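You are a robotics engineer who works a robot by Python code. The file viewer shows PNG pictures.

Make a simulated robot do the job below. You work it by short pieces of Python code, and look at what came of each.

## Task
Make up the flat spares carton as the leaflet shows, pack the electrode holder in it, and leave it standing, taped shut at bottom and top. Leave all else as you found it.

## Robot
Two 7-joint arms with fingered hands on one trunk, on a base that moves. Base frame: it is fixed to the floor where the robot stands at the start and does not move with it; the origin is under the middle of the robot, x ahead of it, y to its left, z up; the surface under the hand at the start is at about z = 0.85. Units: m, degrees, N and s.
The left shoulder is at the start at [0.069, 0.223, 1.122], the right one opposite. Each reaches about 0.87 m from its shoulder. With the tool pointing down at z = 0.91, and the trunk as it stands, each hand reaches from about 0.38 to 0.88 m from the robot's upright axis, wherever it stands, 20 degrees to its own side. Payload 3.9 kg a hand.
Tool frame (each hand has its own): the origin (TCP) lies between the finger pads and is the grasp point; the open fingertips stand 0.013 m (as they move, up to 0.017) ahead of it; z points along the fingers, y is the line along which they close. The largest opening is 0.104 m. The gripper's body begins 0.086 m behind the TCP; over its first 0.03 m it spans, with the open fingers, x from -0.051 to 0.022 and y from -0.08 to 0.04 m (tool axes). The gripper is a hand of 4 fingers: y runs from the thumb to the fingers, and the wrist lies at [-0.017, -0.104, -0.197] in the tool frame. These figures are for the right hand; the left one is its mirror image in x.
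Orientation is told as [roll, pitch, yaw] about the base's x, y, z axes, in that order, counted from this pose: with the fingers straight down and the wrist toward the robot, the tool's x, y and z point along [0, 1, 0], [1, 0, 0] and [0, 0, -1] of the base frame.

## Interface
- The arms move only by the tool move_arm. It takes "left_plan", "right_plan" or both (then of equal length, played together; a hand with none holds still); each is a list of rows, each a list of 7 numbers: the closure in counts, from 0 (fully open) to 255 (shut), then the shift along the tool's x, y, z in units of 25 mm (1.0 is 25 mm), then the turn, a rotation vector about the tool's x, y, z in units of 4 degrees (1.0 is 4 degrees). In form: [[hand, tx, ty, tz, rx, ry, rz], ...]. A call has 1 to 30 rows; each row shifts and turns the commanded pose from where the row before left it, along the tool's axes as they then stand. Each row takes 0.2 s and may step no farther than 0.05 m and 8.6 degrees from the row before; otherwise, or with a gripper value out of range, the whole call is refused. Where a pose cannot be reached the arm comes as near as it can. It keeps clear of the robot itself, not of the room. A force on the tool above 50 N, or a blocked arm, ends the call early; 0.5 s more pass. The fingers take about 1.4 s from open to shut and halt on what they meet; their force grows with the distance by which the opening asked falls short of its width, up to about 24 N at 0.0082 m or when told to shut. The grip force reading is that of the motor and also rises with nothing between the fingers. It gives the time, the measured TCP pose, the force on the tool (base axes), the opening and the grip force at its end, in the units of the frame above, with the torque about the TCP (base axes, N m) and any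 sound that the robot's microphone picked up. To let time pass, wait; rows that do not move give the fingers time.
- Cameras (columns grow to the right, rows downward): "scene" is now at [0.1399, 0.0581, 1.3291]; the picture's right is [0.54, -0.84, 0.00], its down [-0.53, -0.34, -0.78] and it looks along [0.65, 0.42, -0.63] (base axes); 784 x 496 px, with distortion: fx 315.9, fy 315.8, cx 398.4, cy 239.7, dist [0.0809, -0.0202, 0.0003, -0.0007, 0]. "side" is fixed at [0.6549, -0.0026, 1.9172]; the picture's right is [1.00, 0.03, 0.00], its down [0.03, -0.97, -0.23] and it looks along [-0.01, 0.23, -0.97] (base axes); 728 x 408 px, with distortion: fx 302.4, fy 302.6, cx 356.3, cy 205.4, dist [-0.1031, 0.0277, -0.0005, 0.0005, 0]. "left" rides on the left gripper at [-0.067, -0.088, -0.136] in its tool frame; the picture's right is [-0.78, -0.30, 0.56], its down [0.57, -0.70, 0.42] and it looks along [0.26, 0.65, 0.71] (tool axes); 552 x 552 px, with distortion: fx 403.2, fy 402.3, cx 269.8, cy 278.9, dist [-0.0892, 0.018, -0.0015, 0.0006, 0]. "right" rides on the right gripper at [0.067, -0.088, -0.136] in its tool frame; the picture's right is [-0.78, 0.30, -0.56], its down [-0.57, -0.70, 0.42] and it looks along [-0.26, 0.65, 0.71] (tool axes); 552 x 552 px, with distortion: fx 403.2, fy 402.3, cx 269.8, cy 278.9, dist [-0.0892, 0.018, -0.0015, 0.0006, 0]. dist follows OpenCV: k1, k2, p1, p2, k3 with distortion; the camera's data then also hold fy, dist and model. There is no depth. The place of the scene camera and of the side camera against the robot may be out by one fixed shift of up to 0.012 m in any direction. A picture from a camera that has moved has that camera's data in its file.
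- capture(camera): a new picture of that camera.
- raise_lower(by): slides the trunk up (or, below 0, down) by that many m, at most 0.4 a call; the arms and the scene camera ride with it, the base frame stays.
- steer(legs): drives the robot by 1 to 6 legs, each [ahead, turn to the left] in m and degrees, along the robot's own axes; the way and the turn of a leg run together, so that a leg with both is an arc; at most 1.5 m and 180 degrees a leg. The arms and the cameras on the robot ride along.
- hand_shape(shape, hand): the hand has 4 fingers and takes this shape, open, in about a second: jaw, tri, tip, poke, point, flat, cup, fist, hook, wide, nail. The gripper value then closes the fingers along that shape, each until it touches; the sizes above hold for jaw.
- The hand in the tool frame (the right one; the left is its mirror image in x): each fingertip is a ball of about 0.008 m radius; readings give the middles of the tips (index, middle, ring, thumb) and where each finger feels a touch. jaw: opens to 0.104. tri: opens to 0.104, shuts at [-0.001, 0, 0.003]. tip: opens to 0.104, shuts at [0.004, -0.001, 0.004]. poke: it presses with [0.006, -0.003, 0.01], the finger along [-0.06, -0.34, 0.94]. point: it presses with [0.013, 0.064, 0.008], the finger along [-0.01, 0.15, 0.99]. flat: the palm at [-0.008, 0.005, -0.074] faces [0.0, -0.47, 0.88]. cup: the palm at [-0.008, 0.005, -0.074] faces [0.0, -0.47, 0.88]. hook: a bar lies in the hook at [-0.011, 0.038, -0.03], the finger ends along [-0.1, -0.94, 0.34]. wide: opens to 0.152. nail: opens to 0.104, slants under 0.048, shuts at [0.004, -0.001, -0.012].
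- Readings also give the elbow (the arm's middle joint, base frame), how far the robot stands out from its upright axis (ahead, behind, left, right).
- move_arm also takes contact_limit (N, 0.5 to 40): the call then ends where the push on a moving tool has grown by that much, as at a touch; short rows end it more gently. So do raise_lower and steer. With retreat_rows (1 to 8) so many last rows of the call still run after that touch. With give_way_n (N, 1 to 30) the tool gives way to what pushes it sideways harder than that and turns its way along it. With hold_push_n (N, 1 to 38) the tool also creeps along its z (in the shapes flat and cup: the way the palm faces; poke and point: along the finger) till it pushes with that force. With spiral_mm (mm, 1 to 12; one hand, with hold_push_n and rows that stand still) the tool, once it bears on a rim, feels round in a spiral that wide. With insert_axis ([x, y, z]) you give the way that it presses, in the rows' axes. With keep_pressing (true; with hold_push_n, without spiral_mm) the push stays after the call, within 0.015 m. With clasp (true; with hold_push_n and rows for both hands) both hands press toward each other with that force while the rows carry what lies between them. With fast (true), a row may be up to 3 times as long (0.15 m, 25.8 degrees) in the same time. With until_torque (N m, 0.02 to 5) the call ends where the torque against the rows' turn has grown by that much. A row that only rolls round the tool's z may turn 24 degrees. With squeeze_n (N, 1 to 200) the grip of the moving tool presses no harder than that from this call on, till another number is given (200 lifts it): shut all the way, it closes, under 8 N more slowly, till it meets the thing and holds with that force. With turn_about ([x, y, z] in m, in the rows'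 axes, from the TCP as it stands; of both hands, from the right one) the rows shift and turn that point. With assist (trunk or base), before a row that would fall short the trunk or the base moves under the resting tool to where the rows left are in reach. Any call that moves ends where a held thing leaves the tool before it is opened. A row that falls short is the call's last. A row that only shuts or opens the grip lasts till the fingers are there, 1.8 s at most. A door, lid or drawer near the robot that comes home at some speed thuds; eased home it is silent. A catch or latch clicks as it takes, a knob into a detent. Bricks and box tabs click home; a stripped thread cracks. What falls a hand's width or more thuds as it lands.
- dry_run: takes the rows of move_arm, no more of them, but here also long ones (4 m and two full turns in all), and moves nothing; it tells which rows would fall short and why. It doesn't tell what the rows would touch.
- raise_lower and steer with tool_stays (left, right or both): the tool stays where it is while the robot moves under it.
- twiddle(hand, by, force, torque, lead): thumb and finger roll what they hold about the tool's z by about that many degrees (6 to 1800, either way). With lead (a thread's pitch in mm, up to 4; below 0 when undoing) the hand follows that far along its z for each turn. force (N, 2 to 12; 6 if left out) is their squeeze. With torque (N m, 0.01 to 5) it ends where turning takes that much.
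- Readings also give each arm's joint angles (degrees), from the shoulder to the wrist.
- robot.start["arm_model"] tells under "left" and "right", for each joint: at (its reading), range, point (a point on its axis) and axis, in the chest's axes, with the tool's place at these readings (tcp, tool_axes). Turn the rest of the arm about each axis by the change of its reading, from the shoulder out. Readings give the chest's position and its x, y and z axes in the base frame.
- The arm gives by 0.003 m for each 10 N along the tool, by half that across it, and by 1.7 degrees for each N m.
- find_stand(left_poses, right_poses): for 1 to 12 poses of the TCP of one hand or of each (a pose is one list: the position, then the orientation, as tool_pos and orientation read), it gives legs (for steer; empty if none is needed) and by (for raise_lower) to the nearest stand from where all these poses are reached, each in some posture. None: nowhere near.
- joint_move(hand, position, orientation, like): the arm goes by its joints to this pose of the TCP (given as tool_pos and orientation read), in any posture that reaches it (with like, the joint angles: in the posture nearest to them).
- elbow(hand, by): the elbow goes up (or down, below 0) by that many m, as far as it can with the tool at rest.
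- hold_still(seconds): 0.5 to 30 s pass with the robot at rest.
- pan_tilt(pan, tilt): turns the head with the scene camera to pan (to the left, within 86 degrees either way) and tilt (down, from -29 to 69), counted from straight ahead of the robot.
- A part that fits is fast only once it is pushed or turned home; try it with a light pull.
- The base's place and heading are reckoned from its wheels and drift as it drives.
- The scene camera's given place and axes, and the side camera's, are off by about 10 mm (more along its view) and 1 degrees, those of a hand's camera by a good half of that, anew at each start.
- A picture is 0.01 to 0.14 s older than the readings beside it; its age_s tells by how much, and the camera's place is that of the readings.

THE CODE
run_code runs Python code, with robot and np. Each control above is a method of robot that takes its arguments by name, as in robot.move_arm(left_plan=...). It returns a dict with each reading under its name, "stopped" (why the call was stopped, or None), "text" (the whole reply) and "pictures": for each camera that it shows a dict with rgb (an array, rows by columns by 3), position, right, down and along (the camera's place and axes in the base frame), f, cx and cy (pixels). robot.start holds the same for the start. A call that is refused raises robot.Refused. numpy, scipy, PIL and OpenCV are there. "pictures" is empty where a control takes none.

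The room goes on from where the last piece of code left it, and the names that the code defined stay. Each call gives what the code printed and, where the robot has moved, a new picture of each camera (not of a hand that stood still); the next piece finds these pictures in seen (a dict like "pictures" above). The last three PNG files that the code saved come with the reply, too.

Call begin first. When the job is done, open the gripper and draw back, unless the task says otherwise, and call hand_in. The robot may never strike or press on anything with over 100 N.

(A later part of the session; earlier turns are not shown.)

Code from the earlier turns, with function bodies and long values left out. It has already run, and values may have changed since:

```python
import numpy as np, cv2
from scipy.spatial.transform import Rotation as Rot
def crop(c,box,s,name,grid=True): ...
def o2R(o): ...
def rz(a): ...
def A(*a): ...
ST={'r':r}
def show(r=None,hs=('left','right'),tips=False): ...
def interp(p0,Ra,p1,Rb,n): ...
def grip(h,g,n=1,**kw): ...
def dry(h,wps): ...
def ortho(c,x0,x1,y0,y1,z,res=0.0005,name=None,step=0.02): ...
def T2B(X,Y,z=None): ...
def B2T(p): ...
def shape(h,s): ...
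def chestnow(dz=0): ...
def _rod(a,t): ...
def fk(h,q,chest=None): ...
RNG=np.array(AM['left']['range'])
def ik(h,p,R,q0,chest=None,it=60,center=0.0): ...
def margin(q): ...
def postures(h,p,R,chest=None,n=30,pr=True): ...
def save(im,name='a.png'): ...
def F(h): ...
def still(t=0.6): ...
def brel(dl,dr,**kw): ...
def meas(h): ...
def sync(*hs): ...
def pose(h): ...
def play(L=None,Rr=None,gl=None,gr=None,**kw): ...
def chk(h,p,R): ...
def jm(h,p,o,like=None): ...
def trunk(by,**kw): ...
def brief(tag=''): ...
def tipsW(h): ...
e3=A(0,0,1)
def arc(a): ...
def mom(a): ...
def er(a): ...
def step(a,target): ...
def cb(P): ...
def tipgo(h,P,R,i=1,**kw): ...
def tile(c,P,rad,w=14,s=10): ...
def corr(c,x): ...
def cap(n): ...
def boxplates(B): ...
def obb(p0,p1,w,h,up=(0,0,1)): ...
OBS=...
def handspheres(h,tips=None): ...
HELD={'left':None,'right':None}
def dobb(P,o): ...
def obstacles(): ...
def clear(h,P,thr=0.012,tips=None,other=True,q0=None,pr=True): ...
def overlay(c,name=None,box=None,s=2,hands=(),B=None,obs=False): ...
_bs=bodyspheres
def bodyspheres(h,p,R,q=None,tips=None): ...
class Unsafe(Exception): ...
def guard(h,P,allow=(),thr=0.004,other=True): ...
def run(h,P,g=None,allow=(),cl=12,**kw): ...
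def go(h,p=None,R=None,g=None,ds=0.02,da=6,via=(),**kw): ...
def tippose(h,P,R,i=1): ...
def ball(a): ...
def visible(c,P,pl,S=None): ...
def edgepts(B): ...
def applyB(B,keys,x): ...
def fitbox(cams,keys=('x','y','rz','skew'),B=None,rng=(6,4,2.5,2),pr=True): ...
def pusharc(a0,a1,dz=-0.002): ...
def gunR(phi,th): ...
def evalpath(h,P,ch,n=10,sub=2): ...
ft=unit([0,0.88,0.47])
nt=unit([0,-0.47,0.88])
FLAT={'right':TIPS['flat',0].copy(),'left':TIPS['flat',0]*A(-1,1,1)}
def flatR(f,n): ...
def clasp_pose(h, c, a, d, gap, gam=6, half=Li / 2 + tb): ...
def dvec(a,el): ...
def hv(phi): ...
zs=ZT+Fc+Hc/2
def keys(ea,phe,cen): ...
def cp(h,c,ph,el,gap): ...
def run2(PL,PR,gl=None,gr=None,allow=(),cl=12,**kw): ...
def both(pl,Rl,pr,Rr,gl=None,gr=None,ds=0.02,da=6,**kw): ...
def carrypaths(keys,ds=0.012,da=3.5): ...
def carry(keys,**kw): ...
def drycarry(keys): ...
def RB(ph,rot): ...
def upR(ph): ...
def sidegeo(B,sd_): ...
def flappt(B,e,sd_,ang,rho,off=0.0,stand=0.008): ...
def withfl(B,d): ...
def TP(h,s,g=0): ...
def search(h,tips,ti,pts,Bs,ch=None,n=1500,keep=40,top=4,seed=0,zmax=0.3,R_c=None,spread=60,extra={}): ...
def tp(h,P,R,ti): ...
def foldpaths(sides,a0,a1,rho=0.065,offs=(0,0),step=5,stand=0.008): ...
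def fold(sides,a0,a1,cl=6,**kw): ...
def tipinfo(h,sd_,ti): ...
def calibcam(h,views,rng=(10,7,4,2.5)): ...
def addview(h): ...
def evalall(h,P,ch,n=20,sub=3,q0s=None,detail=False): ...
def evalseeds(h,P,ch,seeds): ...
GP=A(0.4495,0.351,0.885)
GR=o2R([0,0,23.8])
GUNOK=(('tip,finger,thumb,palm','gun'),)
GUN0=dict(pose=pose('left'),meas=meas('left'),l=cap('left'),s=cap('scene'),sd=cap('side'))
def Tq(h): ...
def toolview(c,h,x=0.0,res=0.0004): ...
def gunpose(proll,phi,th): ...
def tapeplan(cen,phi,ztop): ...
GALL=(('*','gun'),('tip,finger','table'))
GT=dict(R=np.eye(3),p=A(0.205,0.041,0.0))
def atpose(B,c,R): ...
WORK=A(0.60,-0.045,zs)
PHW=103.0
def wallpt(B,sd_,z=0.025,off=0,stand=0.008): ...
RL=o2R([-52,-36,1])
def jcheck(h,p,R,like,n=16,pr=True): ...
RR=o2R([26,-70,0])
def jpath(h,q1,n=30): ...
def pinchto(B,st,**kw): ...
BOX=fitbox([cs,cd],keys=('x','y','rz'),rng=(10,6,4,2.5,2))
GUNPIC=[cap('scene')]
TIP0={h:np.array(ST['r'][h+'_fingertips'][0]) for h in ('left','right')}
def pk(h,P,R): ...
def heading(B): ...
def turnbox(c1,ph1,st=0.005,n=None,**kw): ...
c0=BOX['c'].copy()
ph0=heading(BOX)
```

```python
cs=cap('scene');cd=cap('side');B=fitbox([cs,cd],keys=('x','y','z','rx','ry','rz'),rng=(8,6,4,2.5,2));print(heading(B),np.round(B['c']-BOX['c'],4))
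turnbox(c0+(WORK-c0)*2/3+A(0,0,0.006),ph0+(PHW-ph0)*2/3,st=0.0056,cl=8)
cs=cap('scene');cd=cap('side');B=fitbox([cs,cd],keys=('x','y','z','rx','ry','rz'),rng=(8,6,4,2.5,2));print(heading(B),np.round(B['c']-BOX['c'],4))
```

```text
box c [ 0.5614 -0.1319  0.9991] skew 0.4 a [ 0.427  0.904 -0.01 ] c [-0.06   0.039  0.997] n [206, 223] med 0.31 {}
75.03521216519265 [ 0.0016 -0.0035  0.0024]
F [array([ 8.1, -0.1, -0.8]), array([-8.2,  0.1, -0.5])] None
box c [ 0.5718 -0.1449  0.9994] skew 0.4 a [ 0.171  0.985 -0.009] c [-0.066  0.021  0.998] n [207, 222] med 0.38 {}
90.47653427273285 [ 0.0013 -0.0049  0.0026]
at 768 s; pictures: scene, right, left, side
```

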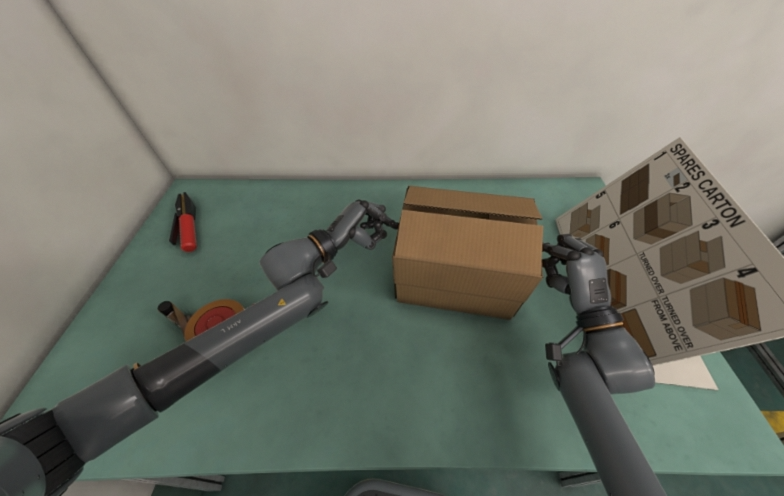

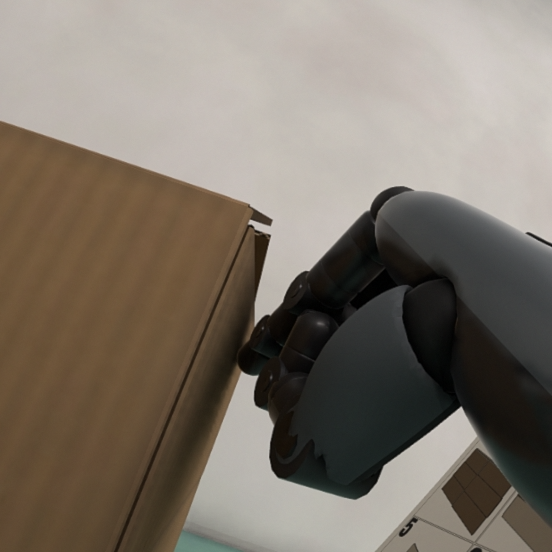

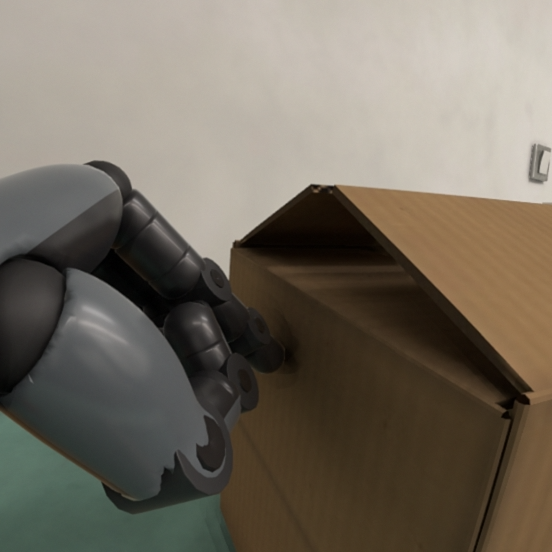

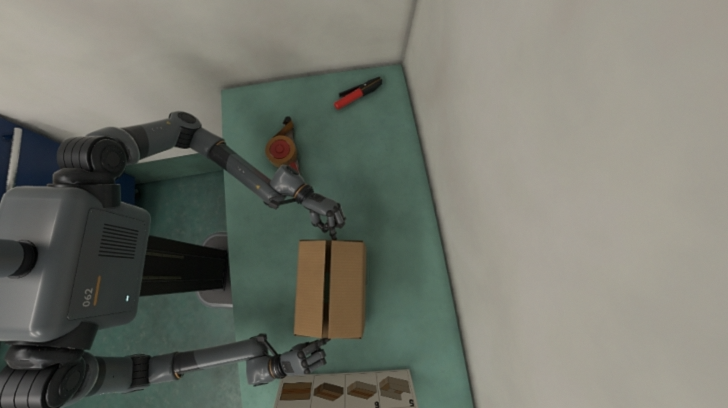

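```python
turnbox(WORK+A(-0.006,0.002,0.006),100.5,st=0.006,cl=8)
turnbox(WORK+A(0.002,0.004,0.0),100.5,st=0.0065,cl=8)
pinchto(BOX,0.008,cl=None);pinchto(BOX,0.011,cl=None)
AL=(('*','wall a,flap+1'),)
pinchto(BOX,0.035,cl=None)
cs=cap('scene');cd=cap('side');B=fitbox([cs,cd],keys=('x','y','z','rx','ry','rz'),rng=(8,6,4,2.5,2));print(heading(B),np.round(B['c']-BOX['c'],4))
```

```text
F [array([ 6.3, -0. , -0.7]), array([-6.6, -0.2, -0.6])] None
F [array([ 5.6, -0.6,  0.3]), array([-6.2, -0.1, -0.1])] None
0.008 F [array([ 3.3, -0.3,  0. ]), array([-3. , -0.2, -0.4])] None
0.011 F [array([-0.2,  0.3, -0.1]), array([-0.3,  0. ,  0.4])] None
Traceback (most recent call last):
  File "code98", line 4, in pinchto
    r=both(*pk('left',wallpt(B,'a+',stand=st),RL),*pk('right',wallpt(B,'a-',stand=st),RR),allow=AL,**kw);still(0.6)
  File "code48", line 20, in both
    return run2(interp(*T['left'],n),interp(*T['right'],n),gl,gr,**kw)
  File "code48", line 5, in run2
    guard('left',PL,allow,other=False);guard('right',PR,allow,other=False)
                                       ~~~~~^^^^^^^^^^^^^^^^^^^^^^^^^^^^^^
  File "code40", line 14, in guard
    if bad: raise Unsafe(str((h,len(P),bad)))
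            ^^^^^^^^^^^^^^^^^^^^^^^^^^^^^^^^^
Unsafe: ('right', 2, {('wrist', 'leaflet'): (-0.001, 1)})
at 775 s; pictures: scene, right, left, side
```

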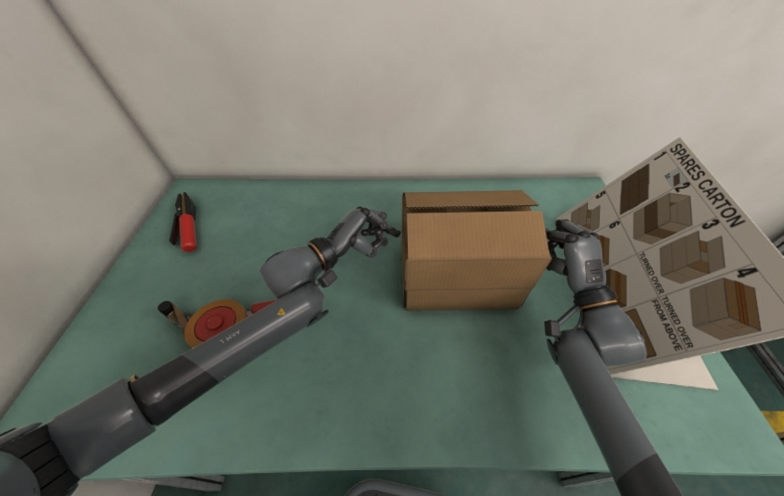

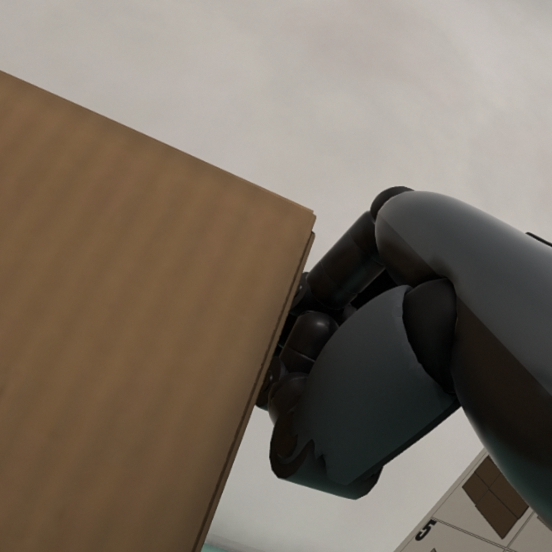

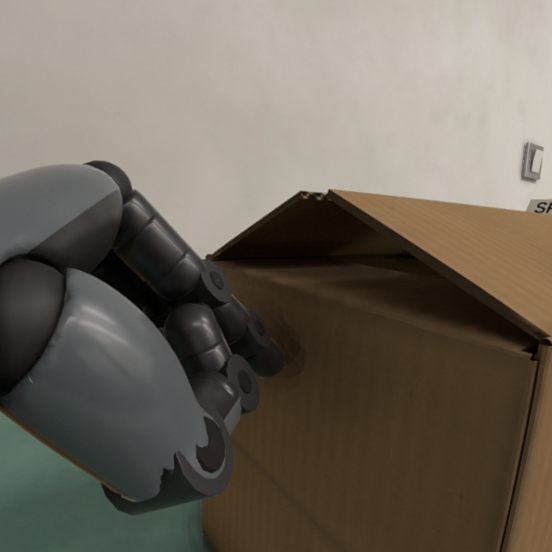

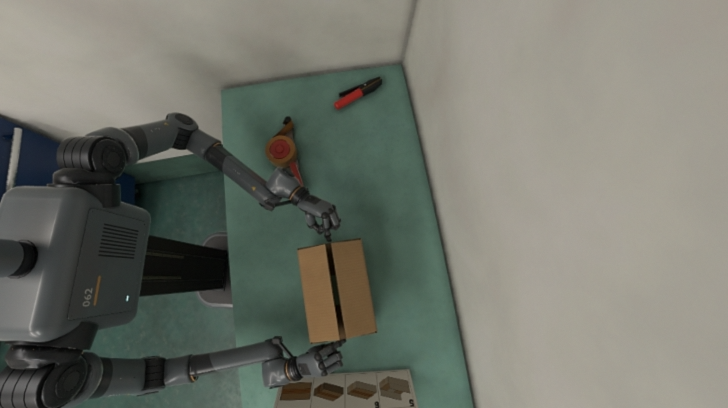

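```python
a_=BOX['R'][:,0]
both(pose('left')[0]+a_*0.02+A(0,0,0.01),None,pose('right')[0]-a_*0.008+A(0,0,0.015),None,allow=AL,cl=5)
both(pose('left')[0]+a_*0.02+A(0,0,0.08),None,pose('right')[0]-a_*0.02+A(0,0,0.08),None,allow=AL,cl=5)
still(0.5)
cs=cap('scene');cd=cap('side');B=fitbox([cs,cd],keys=('x','y','z','rx','ry','rz'),rng=(10,8,6,4,2.5,2));print(heading(B),np.round(B['c']-BOX['c'],4))
overlay(cs,'scene.png',box=(340,140,640,360),s=4,B=B)
overlay(cd,'side.png',box=(260,200,420,380),s=5,B=B)
```

```text
box c [ 0.5863 -0.1531  0.991 ] skew 0.4 a [-0.015  1.    -0.011] c [0.01  0.011 1.   ] n [207, 191] med 0.31 {}
101.16928682216812 [ 0.0022 -0.0048  0.0003]
at 781 s; pictures: scene, right, left, side, scene.png, side.png
```

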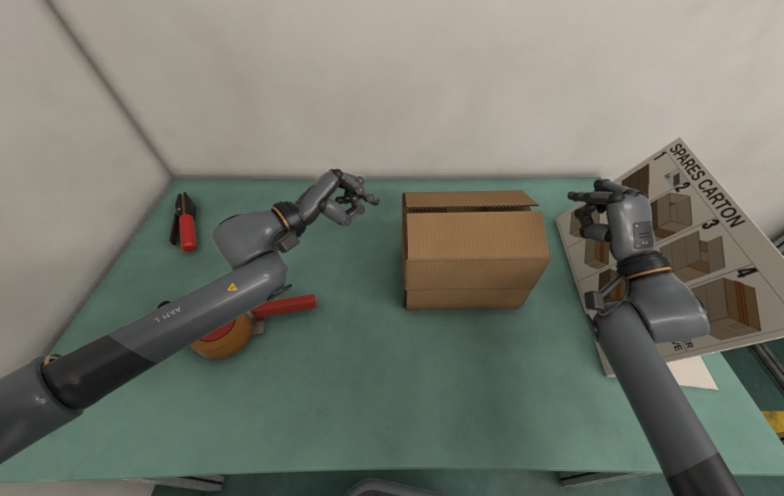

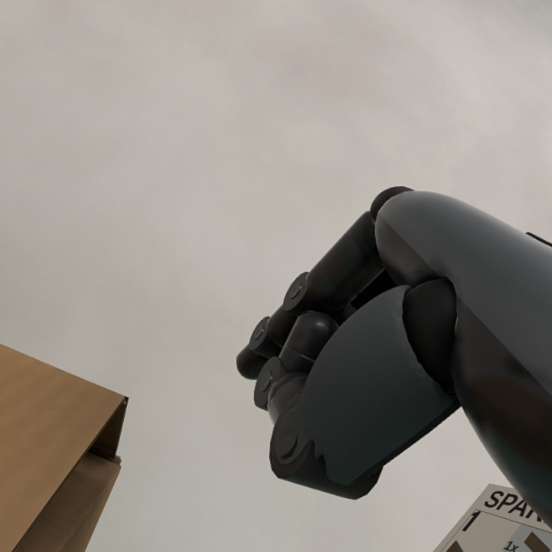

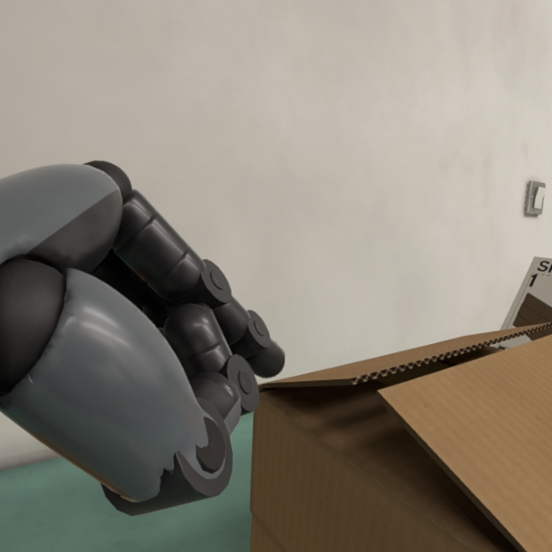

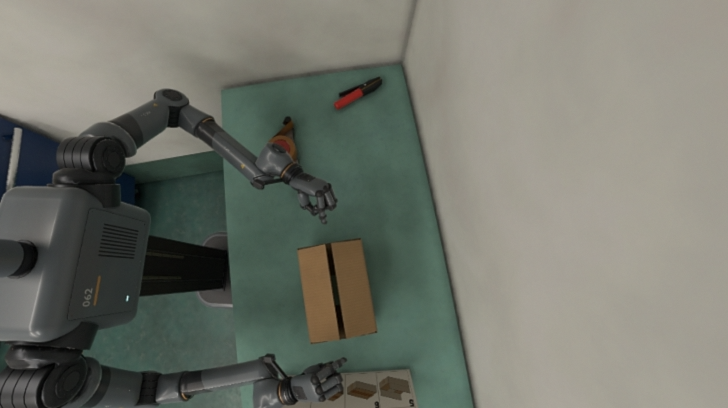

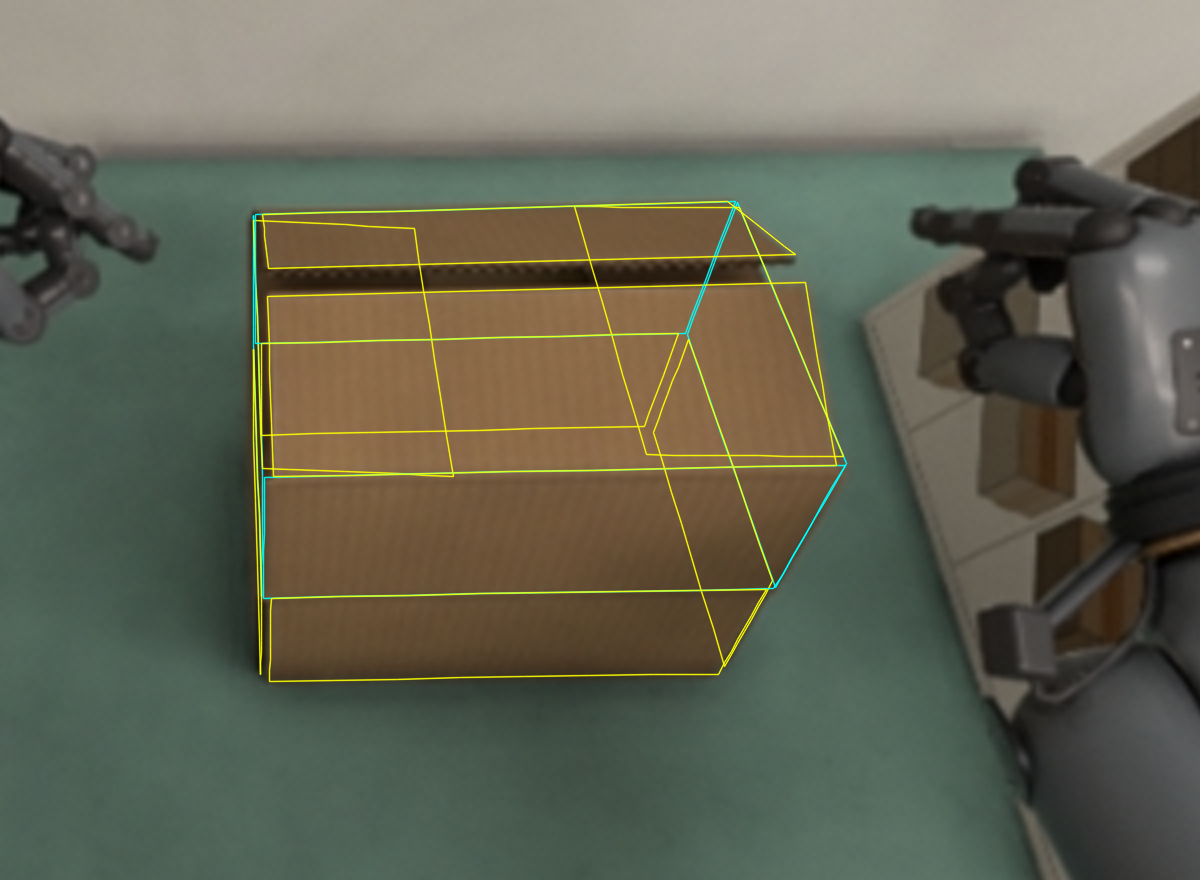

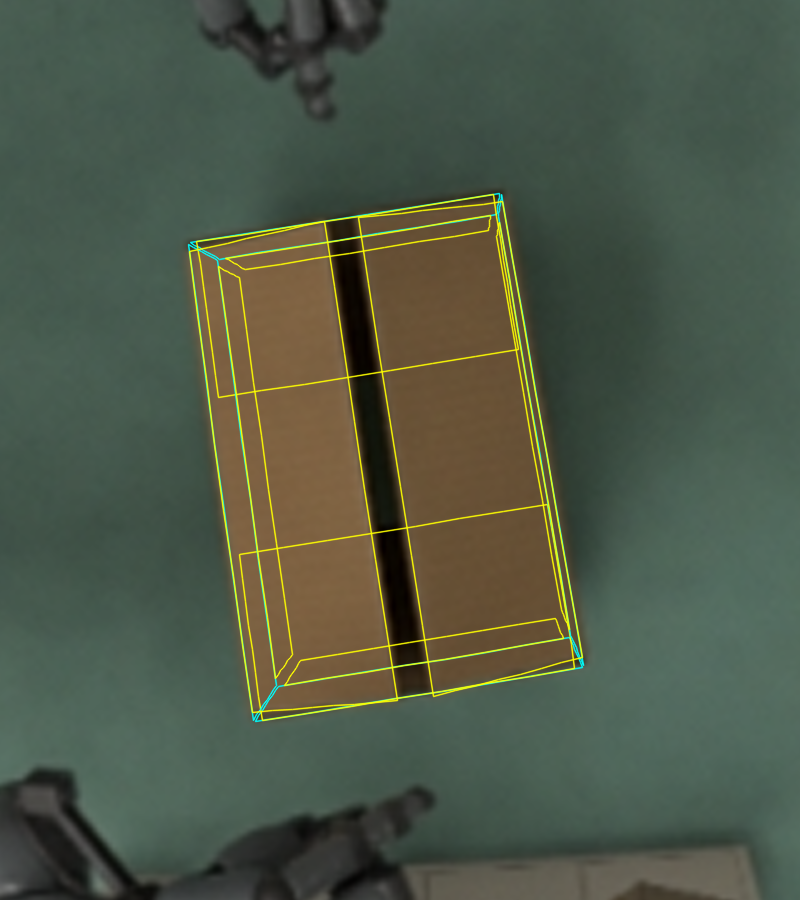

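```python
BOX=fitbox([cs,cd],keys=('x','y','rz'),B=atpose(BOX,A(B['c'][0],B['c'][1],zs),rz(heading(B))),rng=(4,2.5,2));print(BOX['c'],heading(BOX))
crop(GUNPIC[0],(140,270,330,380),7,'a.png')
ortho(GUNPIC[0],0.28,0.56,0.22,0.62,0.905,res=0.0004,name='b.png')
print(GP,GR,GUN0 if not isinstance(GUN0,dict) else GUN0.keys(),GUNOK,GALL)
```

```text
box c [ 0.5868 -0.1529  0.9907] skew 0.4 a [-0.017  1.     0.   ] c [0. 0. 1.] n [212, 187] med 0.37 {}
[ 0.6047 -0.0455  0.9907] 101.29678633456872
[0.4495 0.351  0.885 ] [[-0.4035  0.915   0.    ]
 [ 0.915   0.4035  0.    ]
 [ 0.      0.     -1.    ]] dict_keys(['pose', 'meas', 'l', 's', 'sd']) (('tip,finger,thumb,palm', 'gun'),) (('*', 'gun'), ('tip,finger', 'table'))
at 781 s; pictures: a.png, b.png
```

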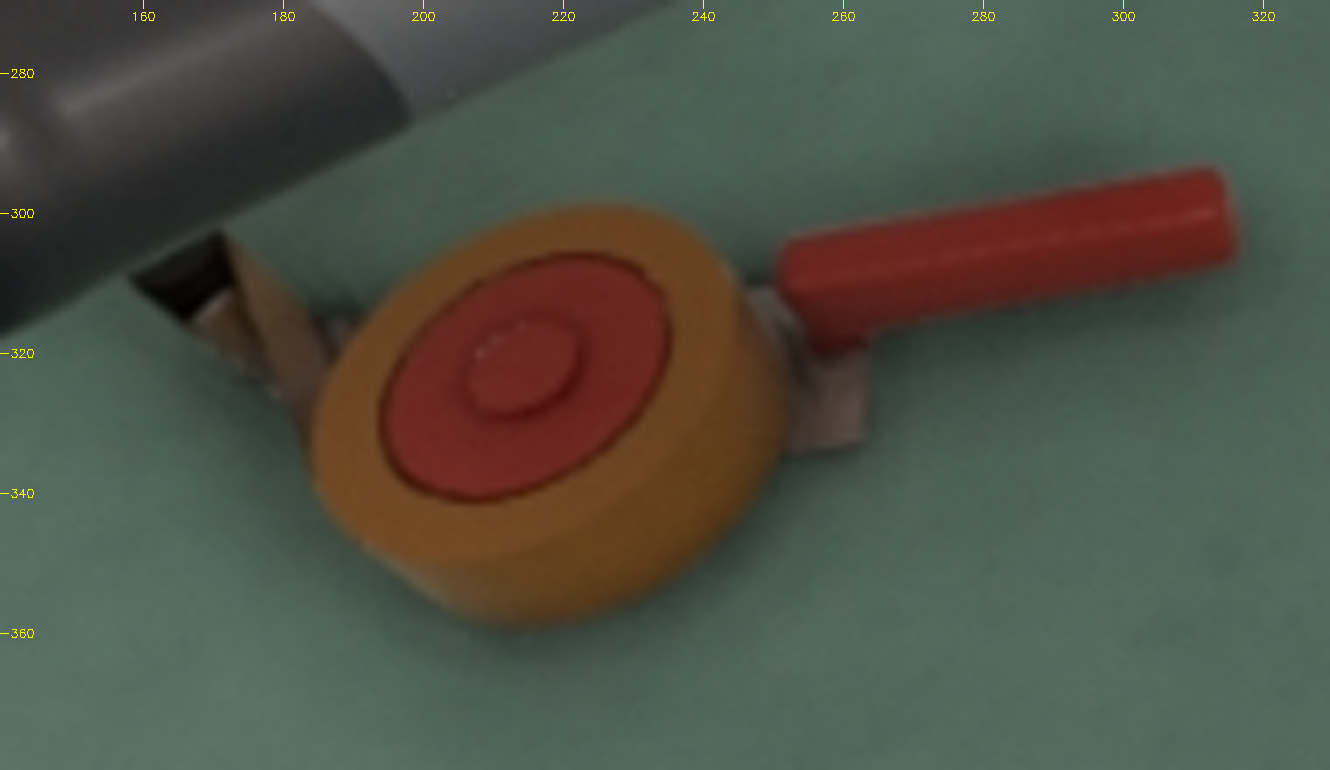

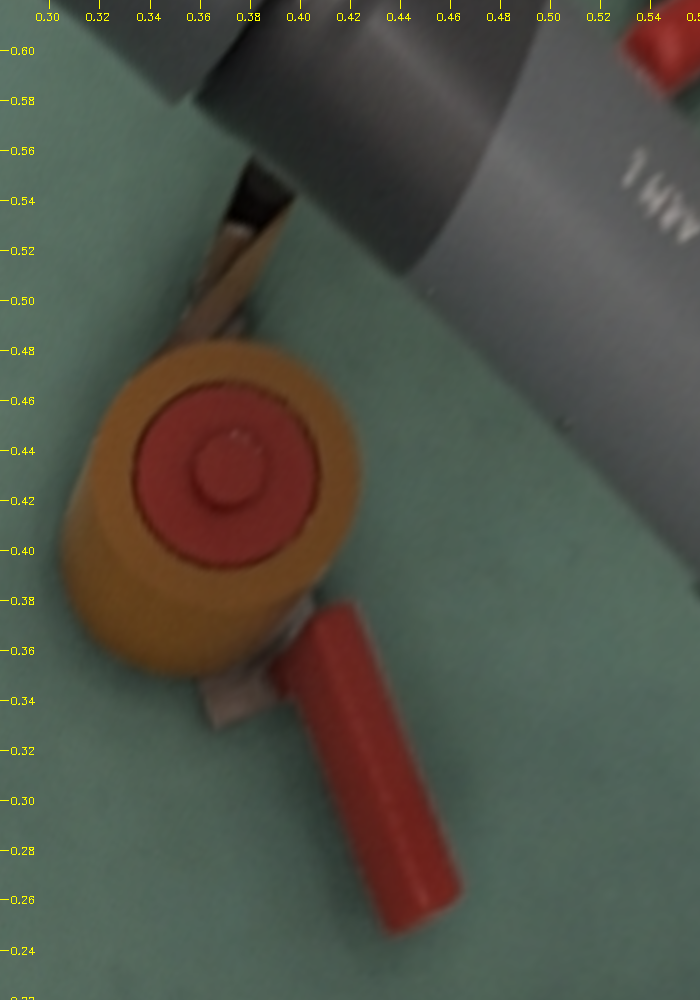

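```python
print(ft,nt,FLAT['left'],RNG)
def gunspheres():
    S=[]
    for w in (-0.015,0.015):
        S.append(('roller',(0,0,w),0.012));S.append(('blade',(-0.012,0.022,w),0.005))
    for an in np.arange(0,360,30):
        for w in (-0.013,0.013): S.append(('roll',(-0.104+0.04*np.cos(np.radians(an)),0.0626+0.04*np.sin(np.radians(an)),w),0.016))
    for u in np.arange(-0.18,-0.30,-0.02): S.append(('handle',(u,0.041,0.004),0.016))
    for u,v in ((-0.03,0.015),(-0.06,0.025),(-0.1,0.03),(-0.17,0.04),(-0.17,0.07)): S.append(('plate',(u,v,-0.025),0.01))
    return [s_[0] for s_ in S],np.array([s_[1] for s_ in S])*A(1,-1,-1),np.array([s_[2] for s_ in S])
GS=gunspheres()   # in gun axes x=u, y=-v, z=-w
def holdgun(h='right'): HELD[h]=(['gun '+n for n in GS[0]],GS[1]@GT['R'].T+GT['p'],GS[2])
ZTOP=1.045
CH46=(A(0,0,1.46),np.eye(3));print(chestnow())
P=tapeplan(BOX['c'],heading(BOX),ZTOP)
evalall('right',P,CH46,q0s=[A(10,51,-30,96,-43,22,-17)],detail=True,sub=1)
```

```text
[0.     0.8821 0.4711] [ 0.     -0.4711  0.8821] [[-0.0165  0.0952 -0.0239]
 [ 0.0117  0.1057 -0.019 ]
 [ 0.0389  0.0982 -0.0249]
 [-0.0411  0.0558 -0.0468]] [[ -66.  170.]
 [ -23.  147.]
 [-147.  147.]
 [   2.  144.]
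 [-164.  164.]
 [-115.  115.]
 [-172.  172.]]
(array([-0.0001, -0.0005,  1.3248]), array([[ 1.    ,  0.    ,  0.0001],
       [ 0.    ,  1.    ,  0.    ],
       [-0.0001,  0.    ,  1.    ]]))
      [ 22.  66. -42. 106. -49.   8.   0.] [ 0.17 -0.47  1.35] [ 0.45 -0.26  1.32]
      [ 68.  54. -95. 114. -23. -33. -12.] [ 0.32 -0.39  1.43] [ 0.41 -0.08  1.32]
      [ 75.  17. -96.  96.   0. -54. -34.] [ 0.37 -0.21  1.39] [0.37 0.13 1.31]
      [ 60.  12. -94.  84. -13. -48. -36.] [ 0.33 -0.21  1.31] [0.37 0.13 1.23]
      [ 42.  27. -77.  93. -42. -28. -11.] [ 0.28 -0.31  1.27] [0.39 0.02 1.23]
[ 10.  51. -30.  96. -43.  22. -17.] [38, 30, 39, 34, 50] [ 42.  27. -77.  93. -42. -28. -11.]
at 781 s; pictures: none, as the robot has not moved
```

```python
def flatpose(P,psi,gam,rol=0,h='left',tips=None,idx=(0,1,2)):
    f=hv(psi)*np.cos(np.radians(gam))-e3*np.sin(np.radians(gam));R=flatR(f,-e3)
    R=Rot.from_rotvec(f*np.radians(rol)).as_matrix()@R;T=(FLAT[h] if tips is None else tips)[list(idx)]@R.T
    m=T.mean(0);m[2]=T[:,2].min()
    return np.array(P,float)+e3*0.008-m,R
def tb_(a,b,z=None,B=None):   # a along seam (to the left), b across (away from robot)
    B=B or BOX;p=B['c']+B['R'][:,0]*a-B['R'][:,1]*b;p[2]=ZTOP if z is None else z;return p
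holdgun()
JT=TP('right','jaw',255).copy();JT[:3,1]+=0.010;JT[3,1]-=0.010
def armsph(h,P,q0,ch,tips,sub=4):
    q=np.array(q0,float);out=[];mm=99
    PP=[P[0]]+[x for a_,b_ in zip(P[:-1],P[1:]) for x in interp(*a_,*b_,sub)]
    for p,R in PP:
        q,e,pts=ik(h,p,R,q,ch,it=24,center=0.1);mm=min(mm,margin(q)-e*1e4)
        nm,S,r_=_bs(h,p,R,None,tips);_,_,pts,axs=fk(h,q,ch);u=np.linspace(0,0.9,7)[:,None]
        S=np.vstack([S,pts[3]+(pts[5]-pts[3])*u,pts[1]+(pts[3]-pts[1])*u[3:],pts[5]+axs[5]*0.04,pts[5]-axs[5]*0.04]);r_=np.r_[r_,[0.06]+[0.047]*6,[0.058]*4,0.047,0.047]
        out.append((nm+['forearm']*7+['upperarm']*4+['wrist']*2,S,r_,q))
    return out,mm
def mind(a_,b_):
    D=np.linalg.norm(a_[1][:,None]-b_[1][None],axis=2)-a_[2][:,None]-b_[2][None];i,j=np.unravel_index(D.argmin(),D.shape);return round(float(D.min()),3),a_[0][i],b_[0][j]
RS,mm=armsph('right',P,[10,51,-30,96,-43,22,-17],CH46,JT);print(mm,len(RS))
for psi in (10,-10,-25,-40):
  for a_ in (0.06,0,-0.06):
    pl=flatpose(tb_(a_,-0.07),psi,4)
    qs=postures('left',*pl,chest=CH46,n=10,pr=False)
    if not qs: print(psi,a_,'none');continue
    LS,ml=armsph('left',[pl],qs[0][0],CH46,FLAT['left'])
    d=[mind(LS[0],x) for x in RS];k=int(np.argmin([x[0] for x in d]))
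    print(psi,a_,np.round(LS[0][3]),'m%.0f'%ml,d[k],k,'wrist',np.round(pl[0]+pl[1]@A(0.017,-0.104,-0.197),2))
HELD['right']=None
```

```text
30.447442386763875 21
10 0.06 [ -3.   8. -60.  87. -61. -67.  90.] m31 (0.012, 'wrist', 'forearm') 20 wrist [ 0.27 -0.04  1.13]
10 0 [  6.   0. -65.  76. -58. -72.  94.] m23 (-0.005, 'wrist', 'forearm') 20 wrist [ 0.28 -0.1   1.13]
10 -0.06 [ 17.  -8. -71.  63. -49. -76. 100.] m15 (-0.012, 'wrist', 'forearm') 20 wrist [ 0.29 -0.16  1.13]
-10 0.06 [-13.  16. -50.  98. -58. -39.  73.] m39 (-0.009, 'wrist', 'wrist') 17 wrist [0.27 0.05 1.13]
-10 0 [ -4.  11. -57.  90. -57. -46.  77.] m34 (-0.005, 'wrist', 'wrist') 20 wrist [ 0.28 -0.01  1.13]
-10 -0.06 [  6.   5. -63.  80. -55. -52.  82.] m28 (-0.006, 'wrist', 'forearm') 20 wrist [ 0.3  -0.07  1.13]
-25 0.06 [-14.  22. -45. 103. -37. -24.  50.] m41 (-0.034, 'wrist', 'wrist') 16 wrist [0.29 0.11 1.13]
-25 0 [ -7.  16. -51.  96. -42. -29.  56.] m39 (-0.039, 'wrist', 'wrist') 17 wrist [0.31 0.05 1.13]
-25 -0.06 [  2.  12. -57.  88. -46. -35.  65.] m35 (-0.037, 'wrist', 'wrist') 20 wrist [ 0.32 -0.    1.13]
-40 0.06 [ -1.  40. -53. 104. -21. -15.  49.] m40 (-0.015, 'wrist', 'wrist') 16 wrist [0.33 0.17 1.13]
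-40 0 [  2.  30. -55. 100. -19. -20.  44.] m44 (-0.048, 'wrist', 'wrist') 16 wrist [0.34 0.11 1.13]
-40 -0.06 [  6.  21. -57.  93. -21. -24.  43.] m43 (-0.049, 'wrist', 'wrist') 18 wrist [0.35 0.05 1.13]
at 781 s; pictures: none, as the robot has not moved
```

```python
for key in (('flat',0),('flat',128),('flat',255),('cup',0),('hook',0),('jaw',0)):
    T=TP('left',*key);print(key,np.round(np.c_[T[:,0],T@ft,T@nt],3).tolist())
holdgun()
for psi in (0,-12,-25):
  for gam in (-10,-18):
    for a_ in (0.06,0.0):
        pl=flatpose(tb_(a_,-0.075),psi,gam)
        qs=postures('left',*pl,chest=CH46,n=10,pr=False)
        if not qs: print(psi,a_,'none');continue
        LS,ml=armsph('left',[pl],qs[0][0],CH46,FLAT['left'])
        d=[mind(LS[0],x) for x in RS];k=int(np.argmin([x[0] for x in d]))
        print(psi,gam,a_,np.round(LS[0][3]),'m%.0f'%ml,d[k],k,'wrist',np.round(pl[0]+pl[1]@A(0.017,-0.104,-0.197),2))
HELD['right']=None
```

```text
('flat', 0) [[-0.016, 0.073, -0.066], [0.012, 0.084, -0.067], [0.039, 0.075, -0.068], [-0.041, 0.027, -0.068]]
('flat', 128) [[-0.016, 0.073, -0.066], [0.012, 0.084, -0.067], [0.039, 0.074, -0.067], [-0.041, 0.027, -0.068]]
('flat', 255) [[-0.016, 0.073, -0.066], [0.012, 0.084, -0.067], [0.039, 0.074, -0.067], [-0.041, 0.027, -0.068]]
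('cup', 0) [[-0.017, 0.074, -0.07], [0.012, 0.085, -0.073], [0.039, 0.075, -0.069], [-0.054, 0.019, -0.049]]
('hook', 0) [[-0.01, 0.022, -0.03], [0.011, 0.029, -0.027], [0.032, 0.022, -0.028], [-0.05, 0.023, -0.059]]
('jaw', 0) [[-0.012, 0.053, -0.027], [0.011, 0.055, -0.025], [0.035, 0.053, -0.027], [-0.0, -0.053, 0.029]]
0 -10 0.06 [ -4.  14. -57.  80. -84. -53. 109.] m37 (0.035, 'tip', 'gun roller') 10 wrist [0.25 0.   1.07]
0 -10 0.0 [  3.   6. -62.  71. -81. -58. 108.] m29 (0.033, 'tip', 'gun roller') 8 wrist [ 0.26 -0.05  1.07]
0 -18 0.06 [  2.  15. -62.  71. -91. -59. 121.] m38 (0.035, 'tip', 'gun roller') 10 wrist [0.25 0.   1.03]
0 -18 0.0 [  8.   5. -66.  61. -88. -63. 121.] m28 (0.033, 'tip', 'gun roller') 8 wrist [ 0.26 -0.05  1.03]
-12 -10 0.06 [ -5.  23. -54.  86. -88. -38. 112.] m46 (0.033, 'tip', 'gun roller') 10 wrist [0.26 0.06 1.07]
-12 -10 0.0 [ -1.  14. -57.  78. -87. -41. 109.] m36 (0.032, 'tip', 'gun roller') 9 wrist [0.27 0.   1.07]
-12 -18 0.06 [  7.  26. -68.  77. -90. -52. 128.] m44 (0.033, 'tip', 'gun roller') 10 wrist [0.26 0.06 1.03]
-12 -18 0.0 [  9.  16. -67.  69. -91. -52. 125.] m39 (0.032, 'tip', 'gun roller') 9 wrist [0.27 0.   1.03]
-25 -10 0.06 [  6.  37. -63.  88. -89. -32. 126.] m46 (0.027, 'tip', 'gun roller') 10 wrist [0.28 0.12 1.07]
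-25 -10 0.0 [  5.  25. -59.  82. -89. -29. 118.] m48 (0.027, 'tip', 'gun roller') 9 wrist [0.29 0.06 1.07]
-25 -18 0.06 [ 17.  37. -77.  80. -92. -47. 141.] m31 (0.027, 'tip', 'gun roller') 10 wrist [0.28 0.12 1.03]
-25 -18 0.0 [ 18.  27. -75.  73. -91. -45. 135.] m36 (0.027, 'tip', 'gun roller') 9 wrist [0.29 0.06 1.03]
at 781 s; pictures: none, as the robot has not moved
```

```python
def lying(p,psi,z=0.886):   # tool pose for a gun lying with its nose toward heading psi
    return A(p[0],p[1],z),o2R([0,0,psi-90])
def tilted(p,psi,an,lift=0,z=0.886):
    p0,R_=lying(p,psi,z);piv=p0+R_@A(0.215,0.041,0);piv[2]=0.85
    Q=Rot.from_rotvec(R_[:,1]*np.radians(-an)).as_matrix()
    return piv+Q@(p0-piv)+e3*lift,Q@R_
print(np.round(tilted((0.5,0.2),180,50)[0],3),np.round(tilted((0.5,0.2),180,50)[1],2))
PRE=gunpose(tb_(-0.05,0,1.10),heading(BOX),72)
for chz in (1.33,1.40,1.46):
  ch=(A(0,0,chz),np.eye(3))
  for XY,psi in (((0.48,0.16),180),((0.46,0.16),165),((0.44,0.14),150),((0.42,0.08),150),((0.40,0.10),135)):
    p=T2B(*XY,0)
    Pr=[lying(p,psi),tilted(p,psi,30),tilted(p,psi,55,0.02),tilted(p+A(0.08,0,0),psi+10,75,0.10)]
    print(chz,XY,psi,'R',evalpath('right',Pr,ch,n=8),'L',evalpath('left',[lying((0.425,0.341),111),lying(p,psi)],ch,n=8,sub=3))
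```

```text
[0.396 0.2   1.038] [[-0.64  0.    0.77]
 [ 0.    1.   -0.  ]
 [-0.77  0.   -0.64]]
1.33 (0.48, 0.16) 180 R (18, [54, 3, -76, 72, 62, -46, -16], [42, 12, -89, 125, -31, -72, -10], 0.23, 0.17) L (12, [-23, 18, -7, 119, -5, -62, 33], [-2, -8, -15, 95, -45, -102, 98], 0.27, 0.34)
1.33 (0.46, 0.16) 165 R (10, [47, 5, -78, 81, 39, -47, 12], [45, -9, -93, 107, -34, -91, -3], 0.19, 0.12) L (18, [-23, 18, -7, 119, -5, -62, 33], [-11, -3, -21, 104, -43, -96, 88], 0.27, 0.33)
1.33 (0.44, 0.14) 150 R (-1, [39, 8, -78, 89, 20, -53, 32], [60, -23, -93, 89, -22, -107, 11], 0.19, 0.1) L (24, [-23, 18, -7, 119, -5, -62, 33], [-17, 2, -28, 111, -41, -89, 81], 0.28, 0.32)
1.33 (0.42, 0.08) 150 R (4, [30, 17, -73, 101, 18, -56, 25], [-2, -17, -90, 98, -73, -78, -20], 0.25, 0.09) L (20, [-23, 18, -7, 119, -5, -62, 33], [-16, -2, -35, 107, -47, -93, 86], 0.27, 0.32)
1.33 (0.4, 0.1) 135 R (-352, [82, 13, -103, 92, -144, 46, -100], [169, -23, -91, 72, -92, 82, -128], 0.1, 0.09) L (22, [-23, 18, -7, 119, -5, -62, 33], [-23, 7, -37, 116, -43, -84, 76], 0.28, 0.29)
1.4 (0.48, 0.16) 180 R (26, [51, -5, -78, 56, 67, -38, -27], [26, 14, -89, 117, -44, -59, -11], 0.25, 0.17) L (18, [-17, 49, -31, 108, -6, -49, 74], [-2, -3, -19, 85, -38, -96, 108], 0.36, 0.34)
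1.4 (0.46, 0.16) 165 R (10, [43, 0, -80, 67, 39, -38, 6], [19, -7, -92, 98, -54, -73, -8], 0.18, 0.12) L (24, [-17, 49, -31, 108, -6, -49, 74], [-9, 4, -25, 94, -37, -90, 100], 0.38, 0.33)
1.4 (0.44, 0.14) 150 R (-1, [34, 4, -79, 75, 16, -44, 29], [11, -23, -91, 78, -65, -81, -3], 0.18, 0.1) L (30, [-17, 49, -31, 108, -6, -49, 74], [-14, 10, -32, 100, -35, -84, 94], 0.39, 0.32)
1.4 (0.42, 0.08) 150 R (10, [24, 13, -73, 88, 14, -47, 21], [-4, -11, -89, 93, -76, -73, -10], 0.24, 0.09) L (26, [-17, 49, -31, 108, -6, -49, 74], [-13, 4, -38, 96, -41, -88, 97], 0.38, 0.32)
1.4 (0.4, 0.1) 135 R (-463, [75, 7, -108, 82, -151, 41, -97], [96, -23, -84, 84, -164, 114, -150], 0.09, 0.11) L (33, [-17, 49, -31, 108, -6, -49, 74], [-18, 16, -42, 106, -37, -80, 90], 0.39, 0.29)
1.46 (0.48, 0.16) 180 R None L (20, [-15, 39, -30, 95, -13, -42, 72], [1, -2, -19, 73, -36, -89, 115], 0.32, 0.34)
1.46 (0.46, 0.16) 165 R (11, [42, -8, -84, 49, 45, -28, -1], [12, -4, -91, 90, -63, -64, -1], 0.17, 0.12) L (26, [-15, 39, -30, 95, -13, -42, 72], [-7, 4, -25, 82, -37, -82, 106], 0.34, 0.33)
1.46 (0.44, 0.14) 150 R (-1, [32, -2, -81, 60, 15, -33, 29], [6, -21, -91, 70, -71, -75, 5], 0.17, 0.1) L (31, [-15, 39, -30, 95, -13, -42, 72], [-12, 9, -32, 88, -37, -76, 99], 0.35, 0.32)
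1.46 (0.42, 0.08) 150 R (11, [22, 8, -73, 75, 12, -38, 19], [-3, -8, -88, 86, -79, -71, 0], 0.23, 0.09) L (26, [-15, 39, -30, 95, -13, -42, 72], [-11, 4, -38, 84, -41, -80, 104], 0.34, 0.32)
1.46 (0.4, 0.1) 135 R (-504, [18, 5, -77, 73, -8, -43, 46], [15, -23, -97, 65, -61, -94, 10], 0.19, 0.09) L (35, [-15, 39, -30, 95, -13, -42, 72], [-17, 13, -40, 93, -40, -71, 95], 0.35, 0.29)
at 781 s; pictures: none, as the robot has not moved
```

```python
def setgun(p,psi):
    # p: point on the handle axis, 0.038 from its front; psi: nose heading
    R_=rz(psi);o=A(p[0],p[1],0)+R_@A(0.205,-0.041,0)
    for k,(u,v,z,hs) in {'gun handle':(-0.228,0.041,0.889,(0.062,0.0105,0.017)),'gun roll':(-0.104,0.0626,0.883,(0.05,0.05,0.033)),'gun nose':(-0.02,0.012,0.88,(0.033,0.024,0.03))}.items():
        OBS[k]=(o+R_@A(u,v,z),R_,A(*hs))
GHOME=(A(0.4445,0.351),114.0)
GNOW=(A(0.4254,0.3404),110.7);setgun(*GNOW)
trunk(1.40-chestnow()[0][2])
shape('left','jaw');grip('left',70,1,squeeze_n=200)
p,R=lying(*GNOW,z=0.98)
print(dry('left',[(p+A(0.05,0,0.1),R),(p,R)]))
go('left',p,R,via=[(p+A(0.05,0,0.1),R)],cl=None);still(0.5);show(hs=('left',),tips=True)
cs=cap('scene');cd=cap('side');cl_=cap('left')
overlay(cl_,'a.png',s=2,obs=True)
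```

```text
every row is in reach
left fingertips at the last pose, as now bent (base frame): [[0.472, 0.345, 0.976], [0.465, 0.366, 0.976], [0.457, 0.388, 0.98], [0.383, 0.324, 0.976]]
t 789.6 stopped: None
  left [0.4247, 0.3384, 0.978] [0.0, -0.1, 20.9] F [0.5, 0.4, -0.1] T [0.02, 0.01, -0.01] gap 0.0761 gf 0.1 jaw q [-12.9, 73.6, -34.5, 125.6, 4.4, -56.1, 87.3]
    tips [[-0.0116, 0.045, 0.0041], [0.0105, 0.0459, 0.0039], [0.0346, 0.0456, 0.0], [0.0, -0.0458, 0.0029]]
   > left_mean force: [-0.44, 0.1, -0.15]
   > right_mean force: [0.07, -0.2, -0.13]
   > stops so far: 1, the hardest at 53 N
at 790 s; pictures: scene, right, left, side, a.png
```

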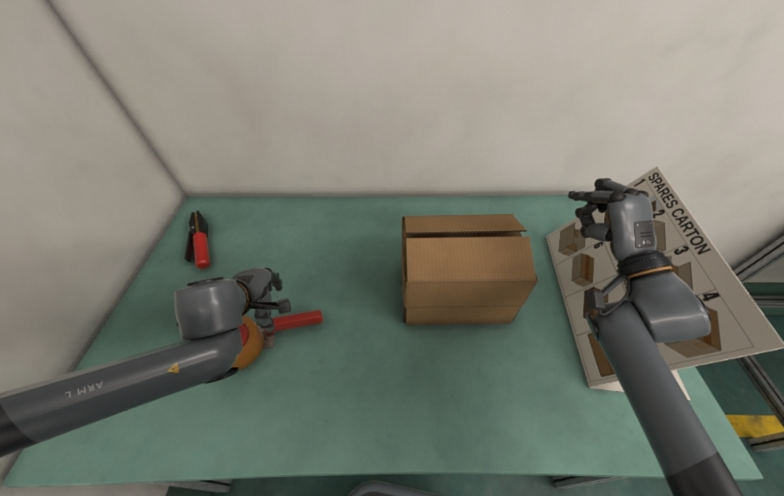

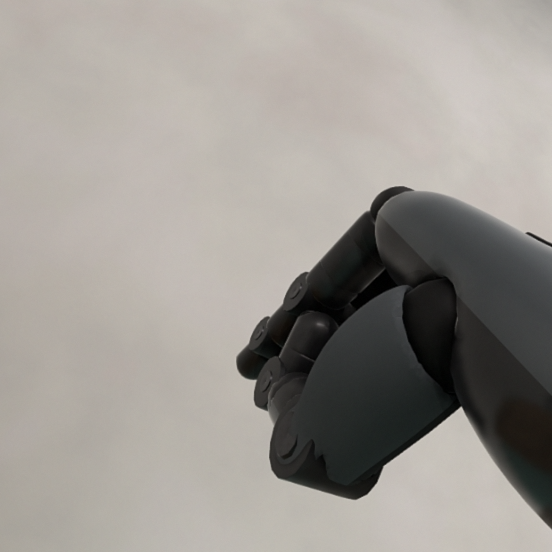

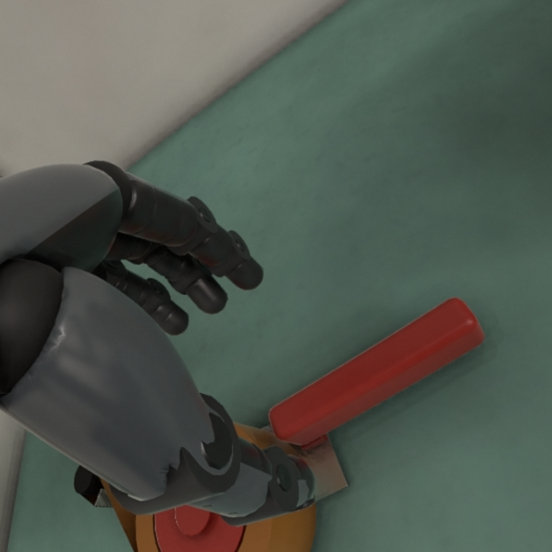

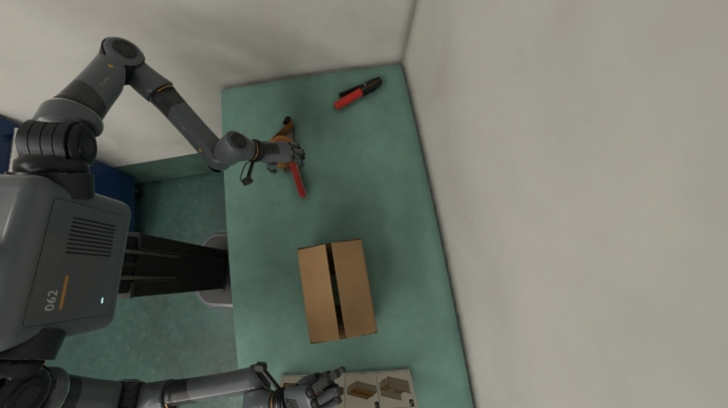

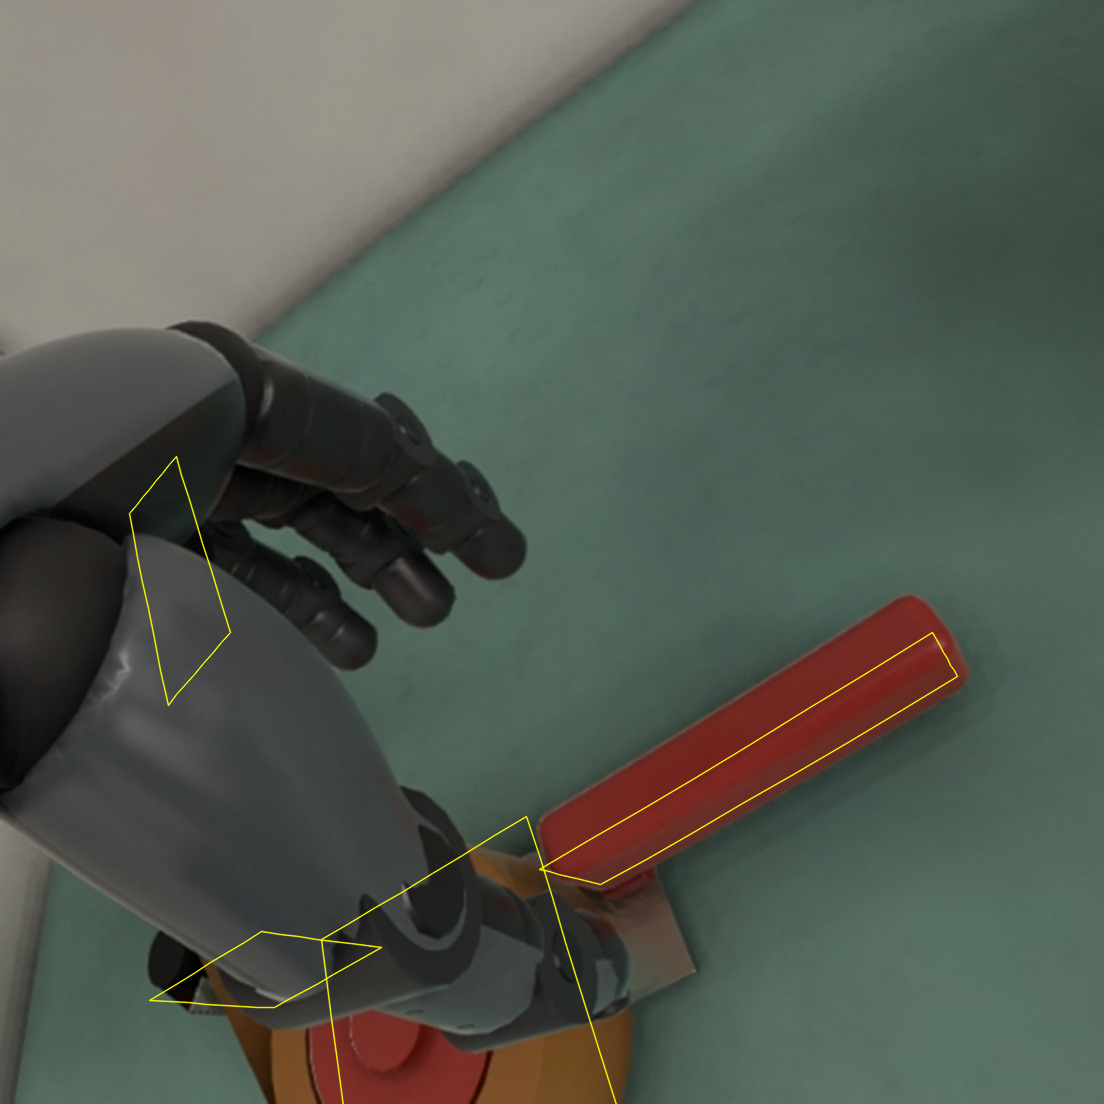

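```python
p,R=lying(*GNOW,z=0.888)
go('left',p,R,allow=GALL,cl=5);still(0.4);print(F('left'))
grip('left',255,1,squeeze_n=200);still(0.6);show(hs=('left',),tips=True)
```

```text
Traceback (most recent call last):
  File "code112", line 3, in <module>
    go('left',p,R,allow=GALL,cl=5);still(0.4);print(F('left'))
                                   ~~~~~^^^^^
  File "code22", line 4, in still
    def still(t=0.6): return upd(robot.hold_still(seconds=t))
                                 ~~~~~~~~~~~~~~~~^^^^^^^^^^^
Refused: 0.4 is not a number from 0.5 to 30
at 794 s; pictures: scene, left, side
```

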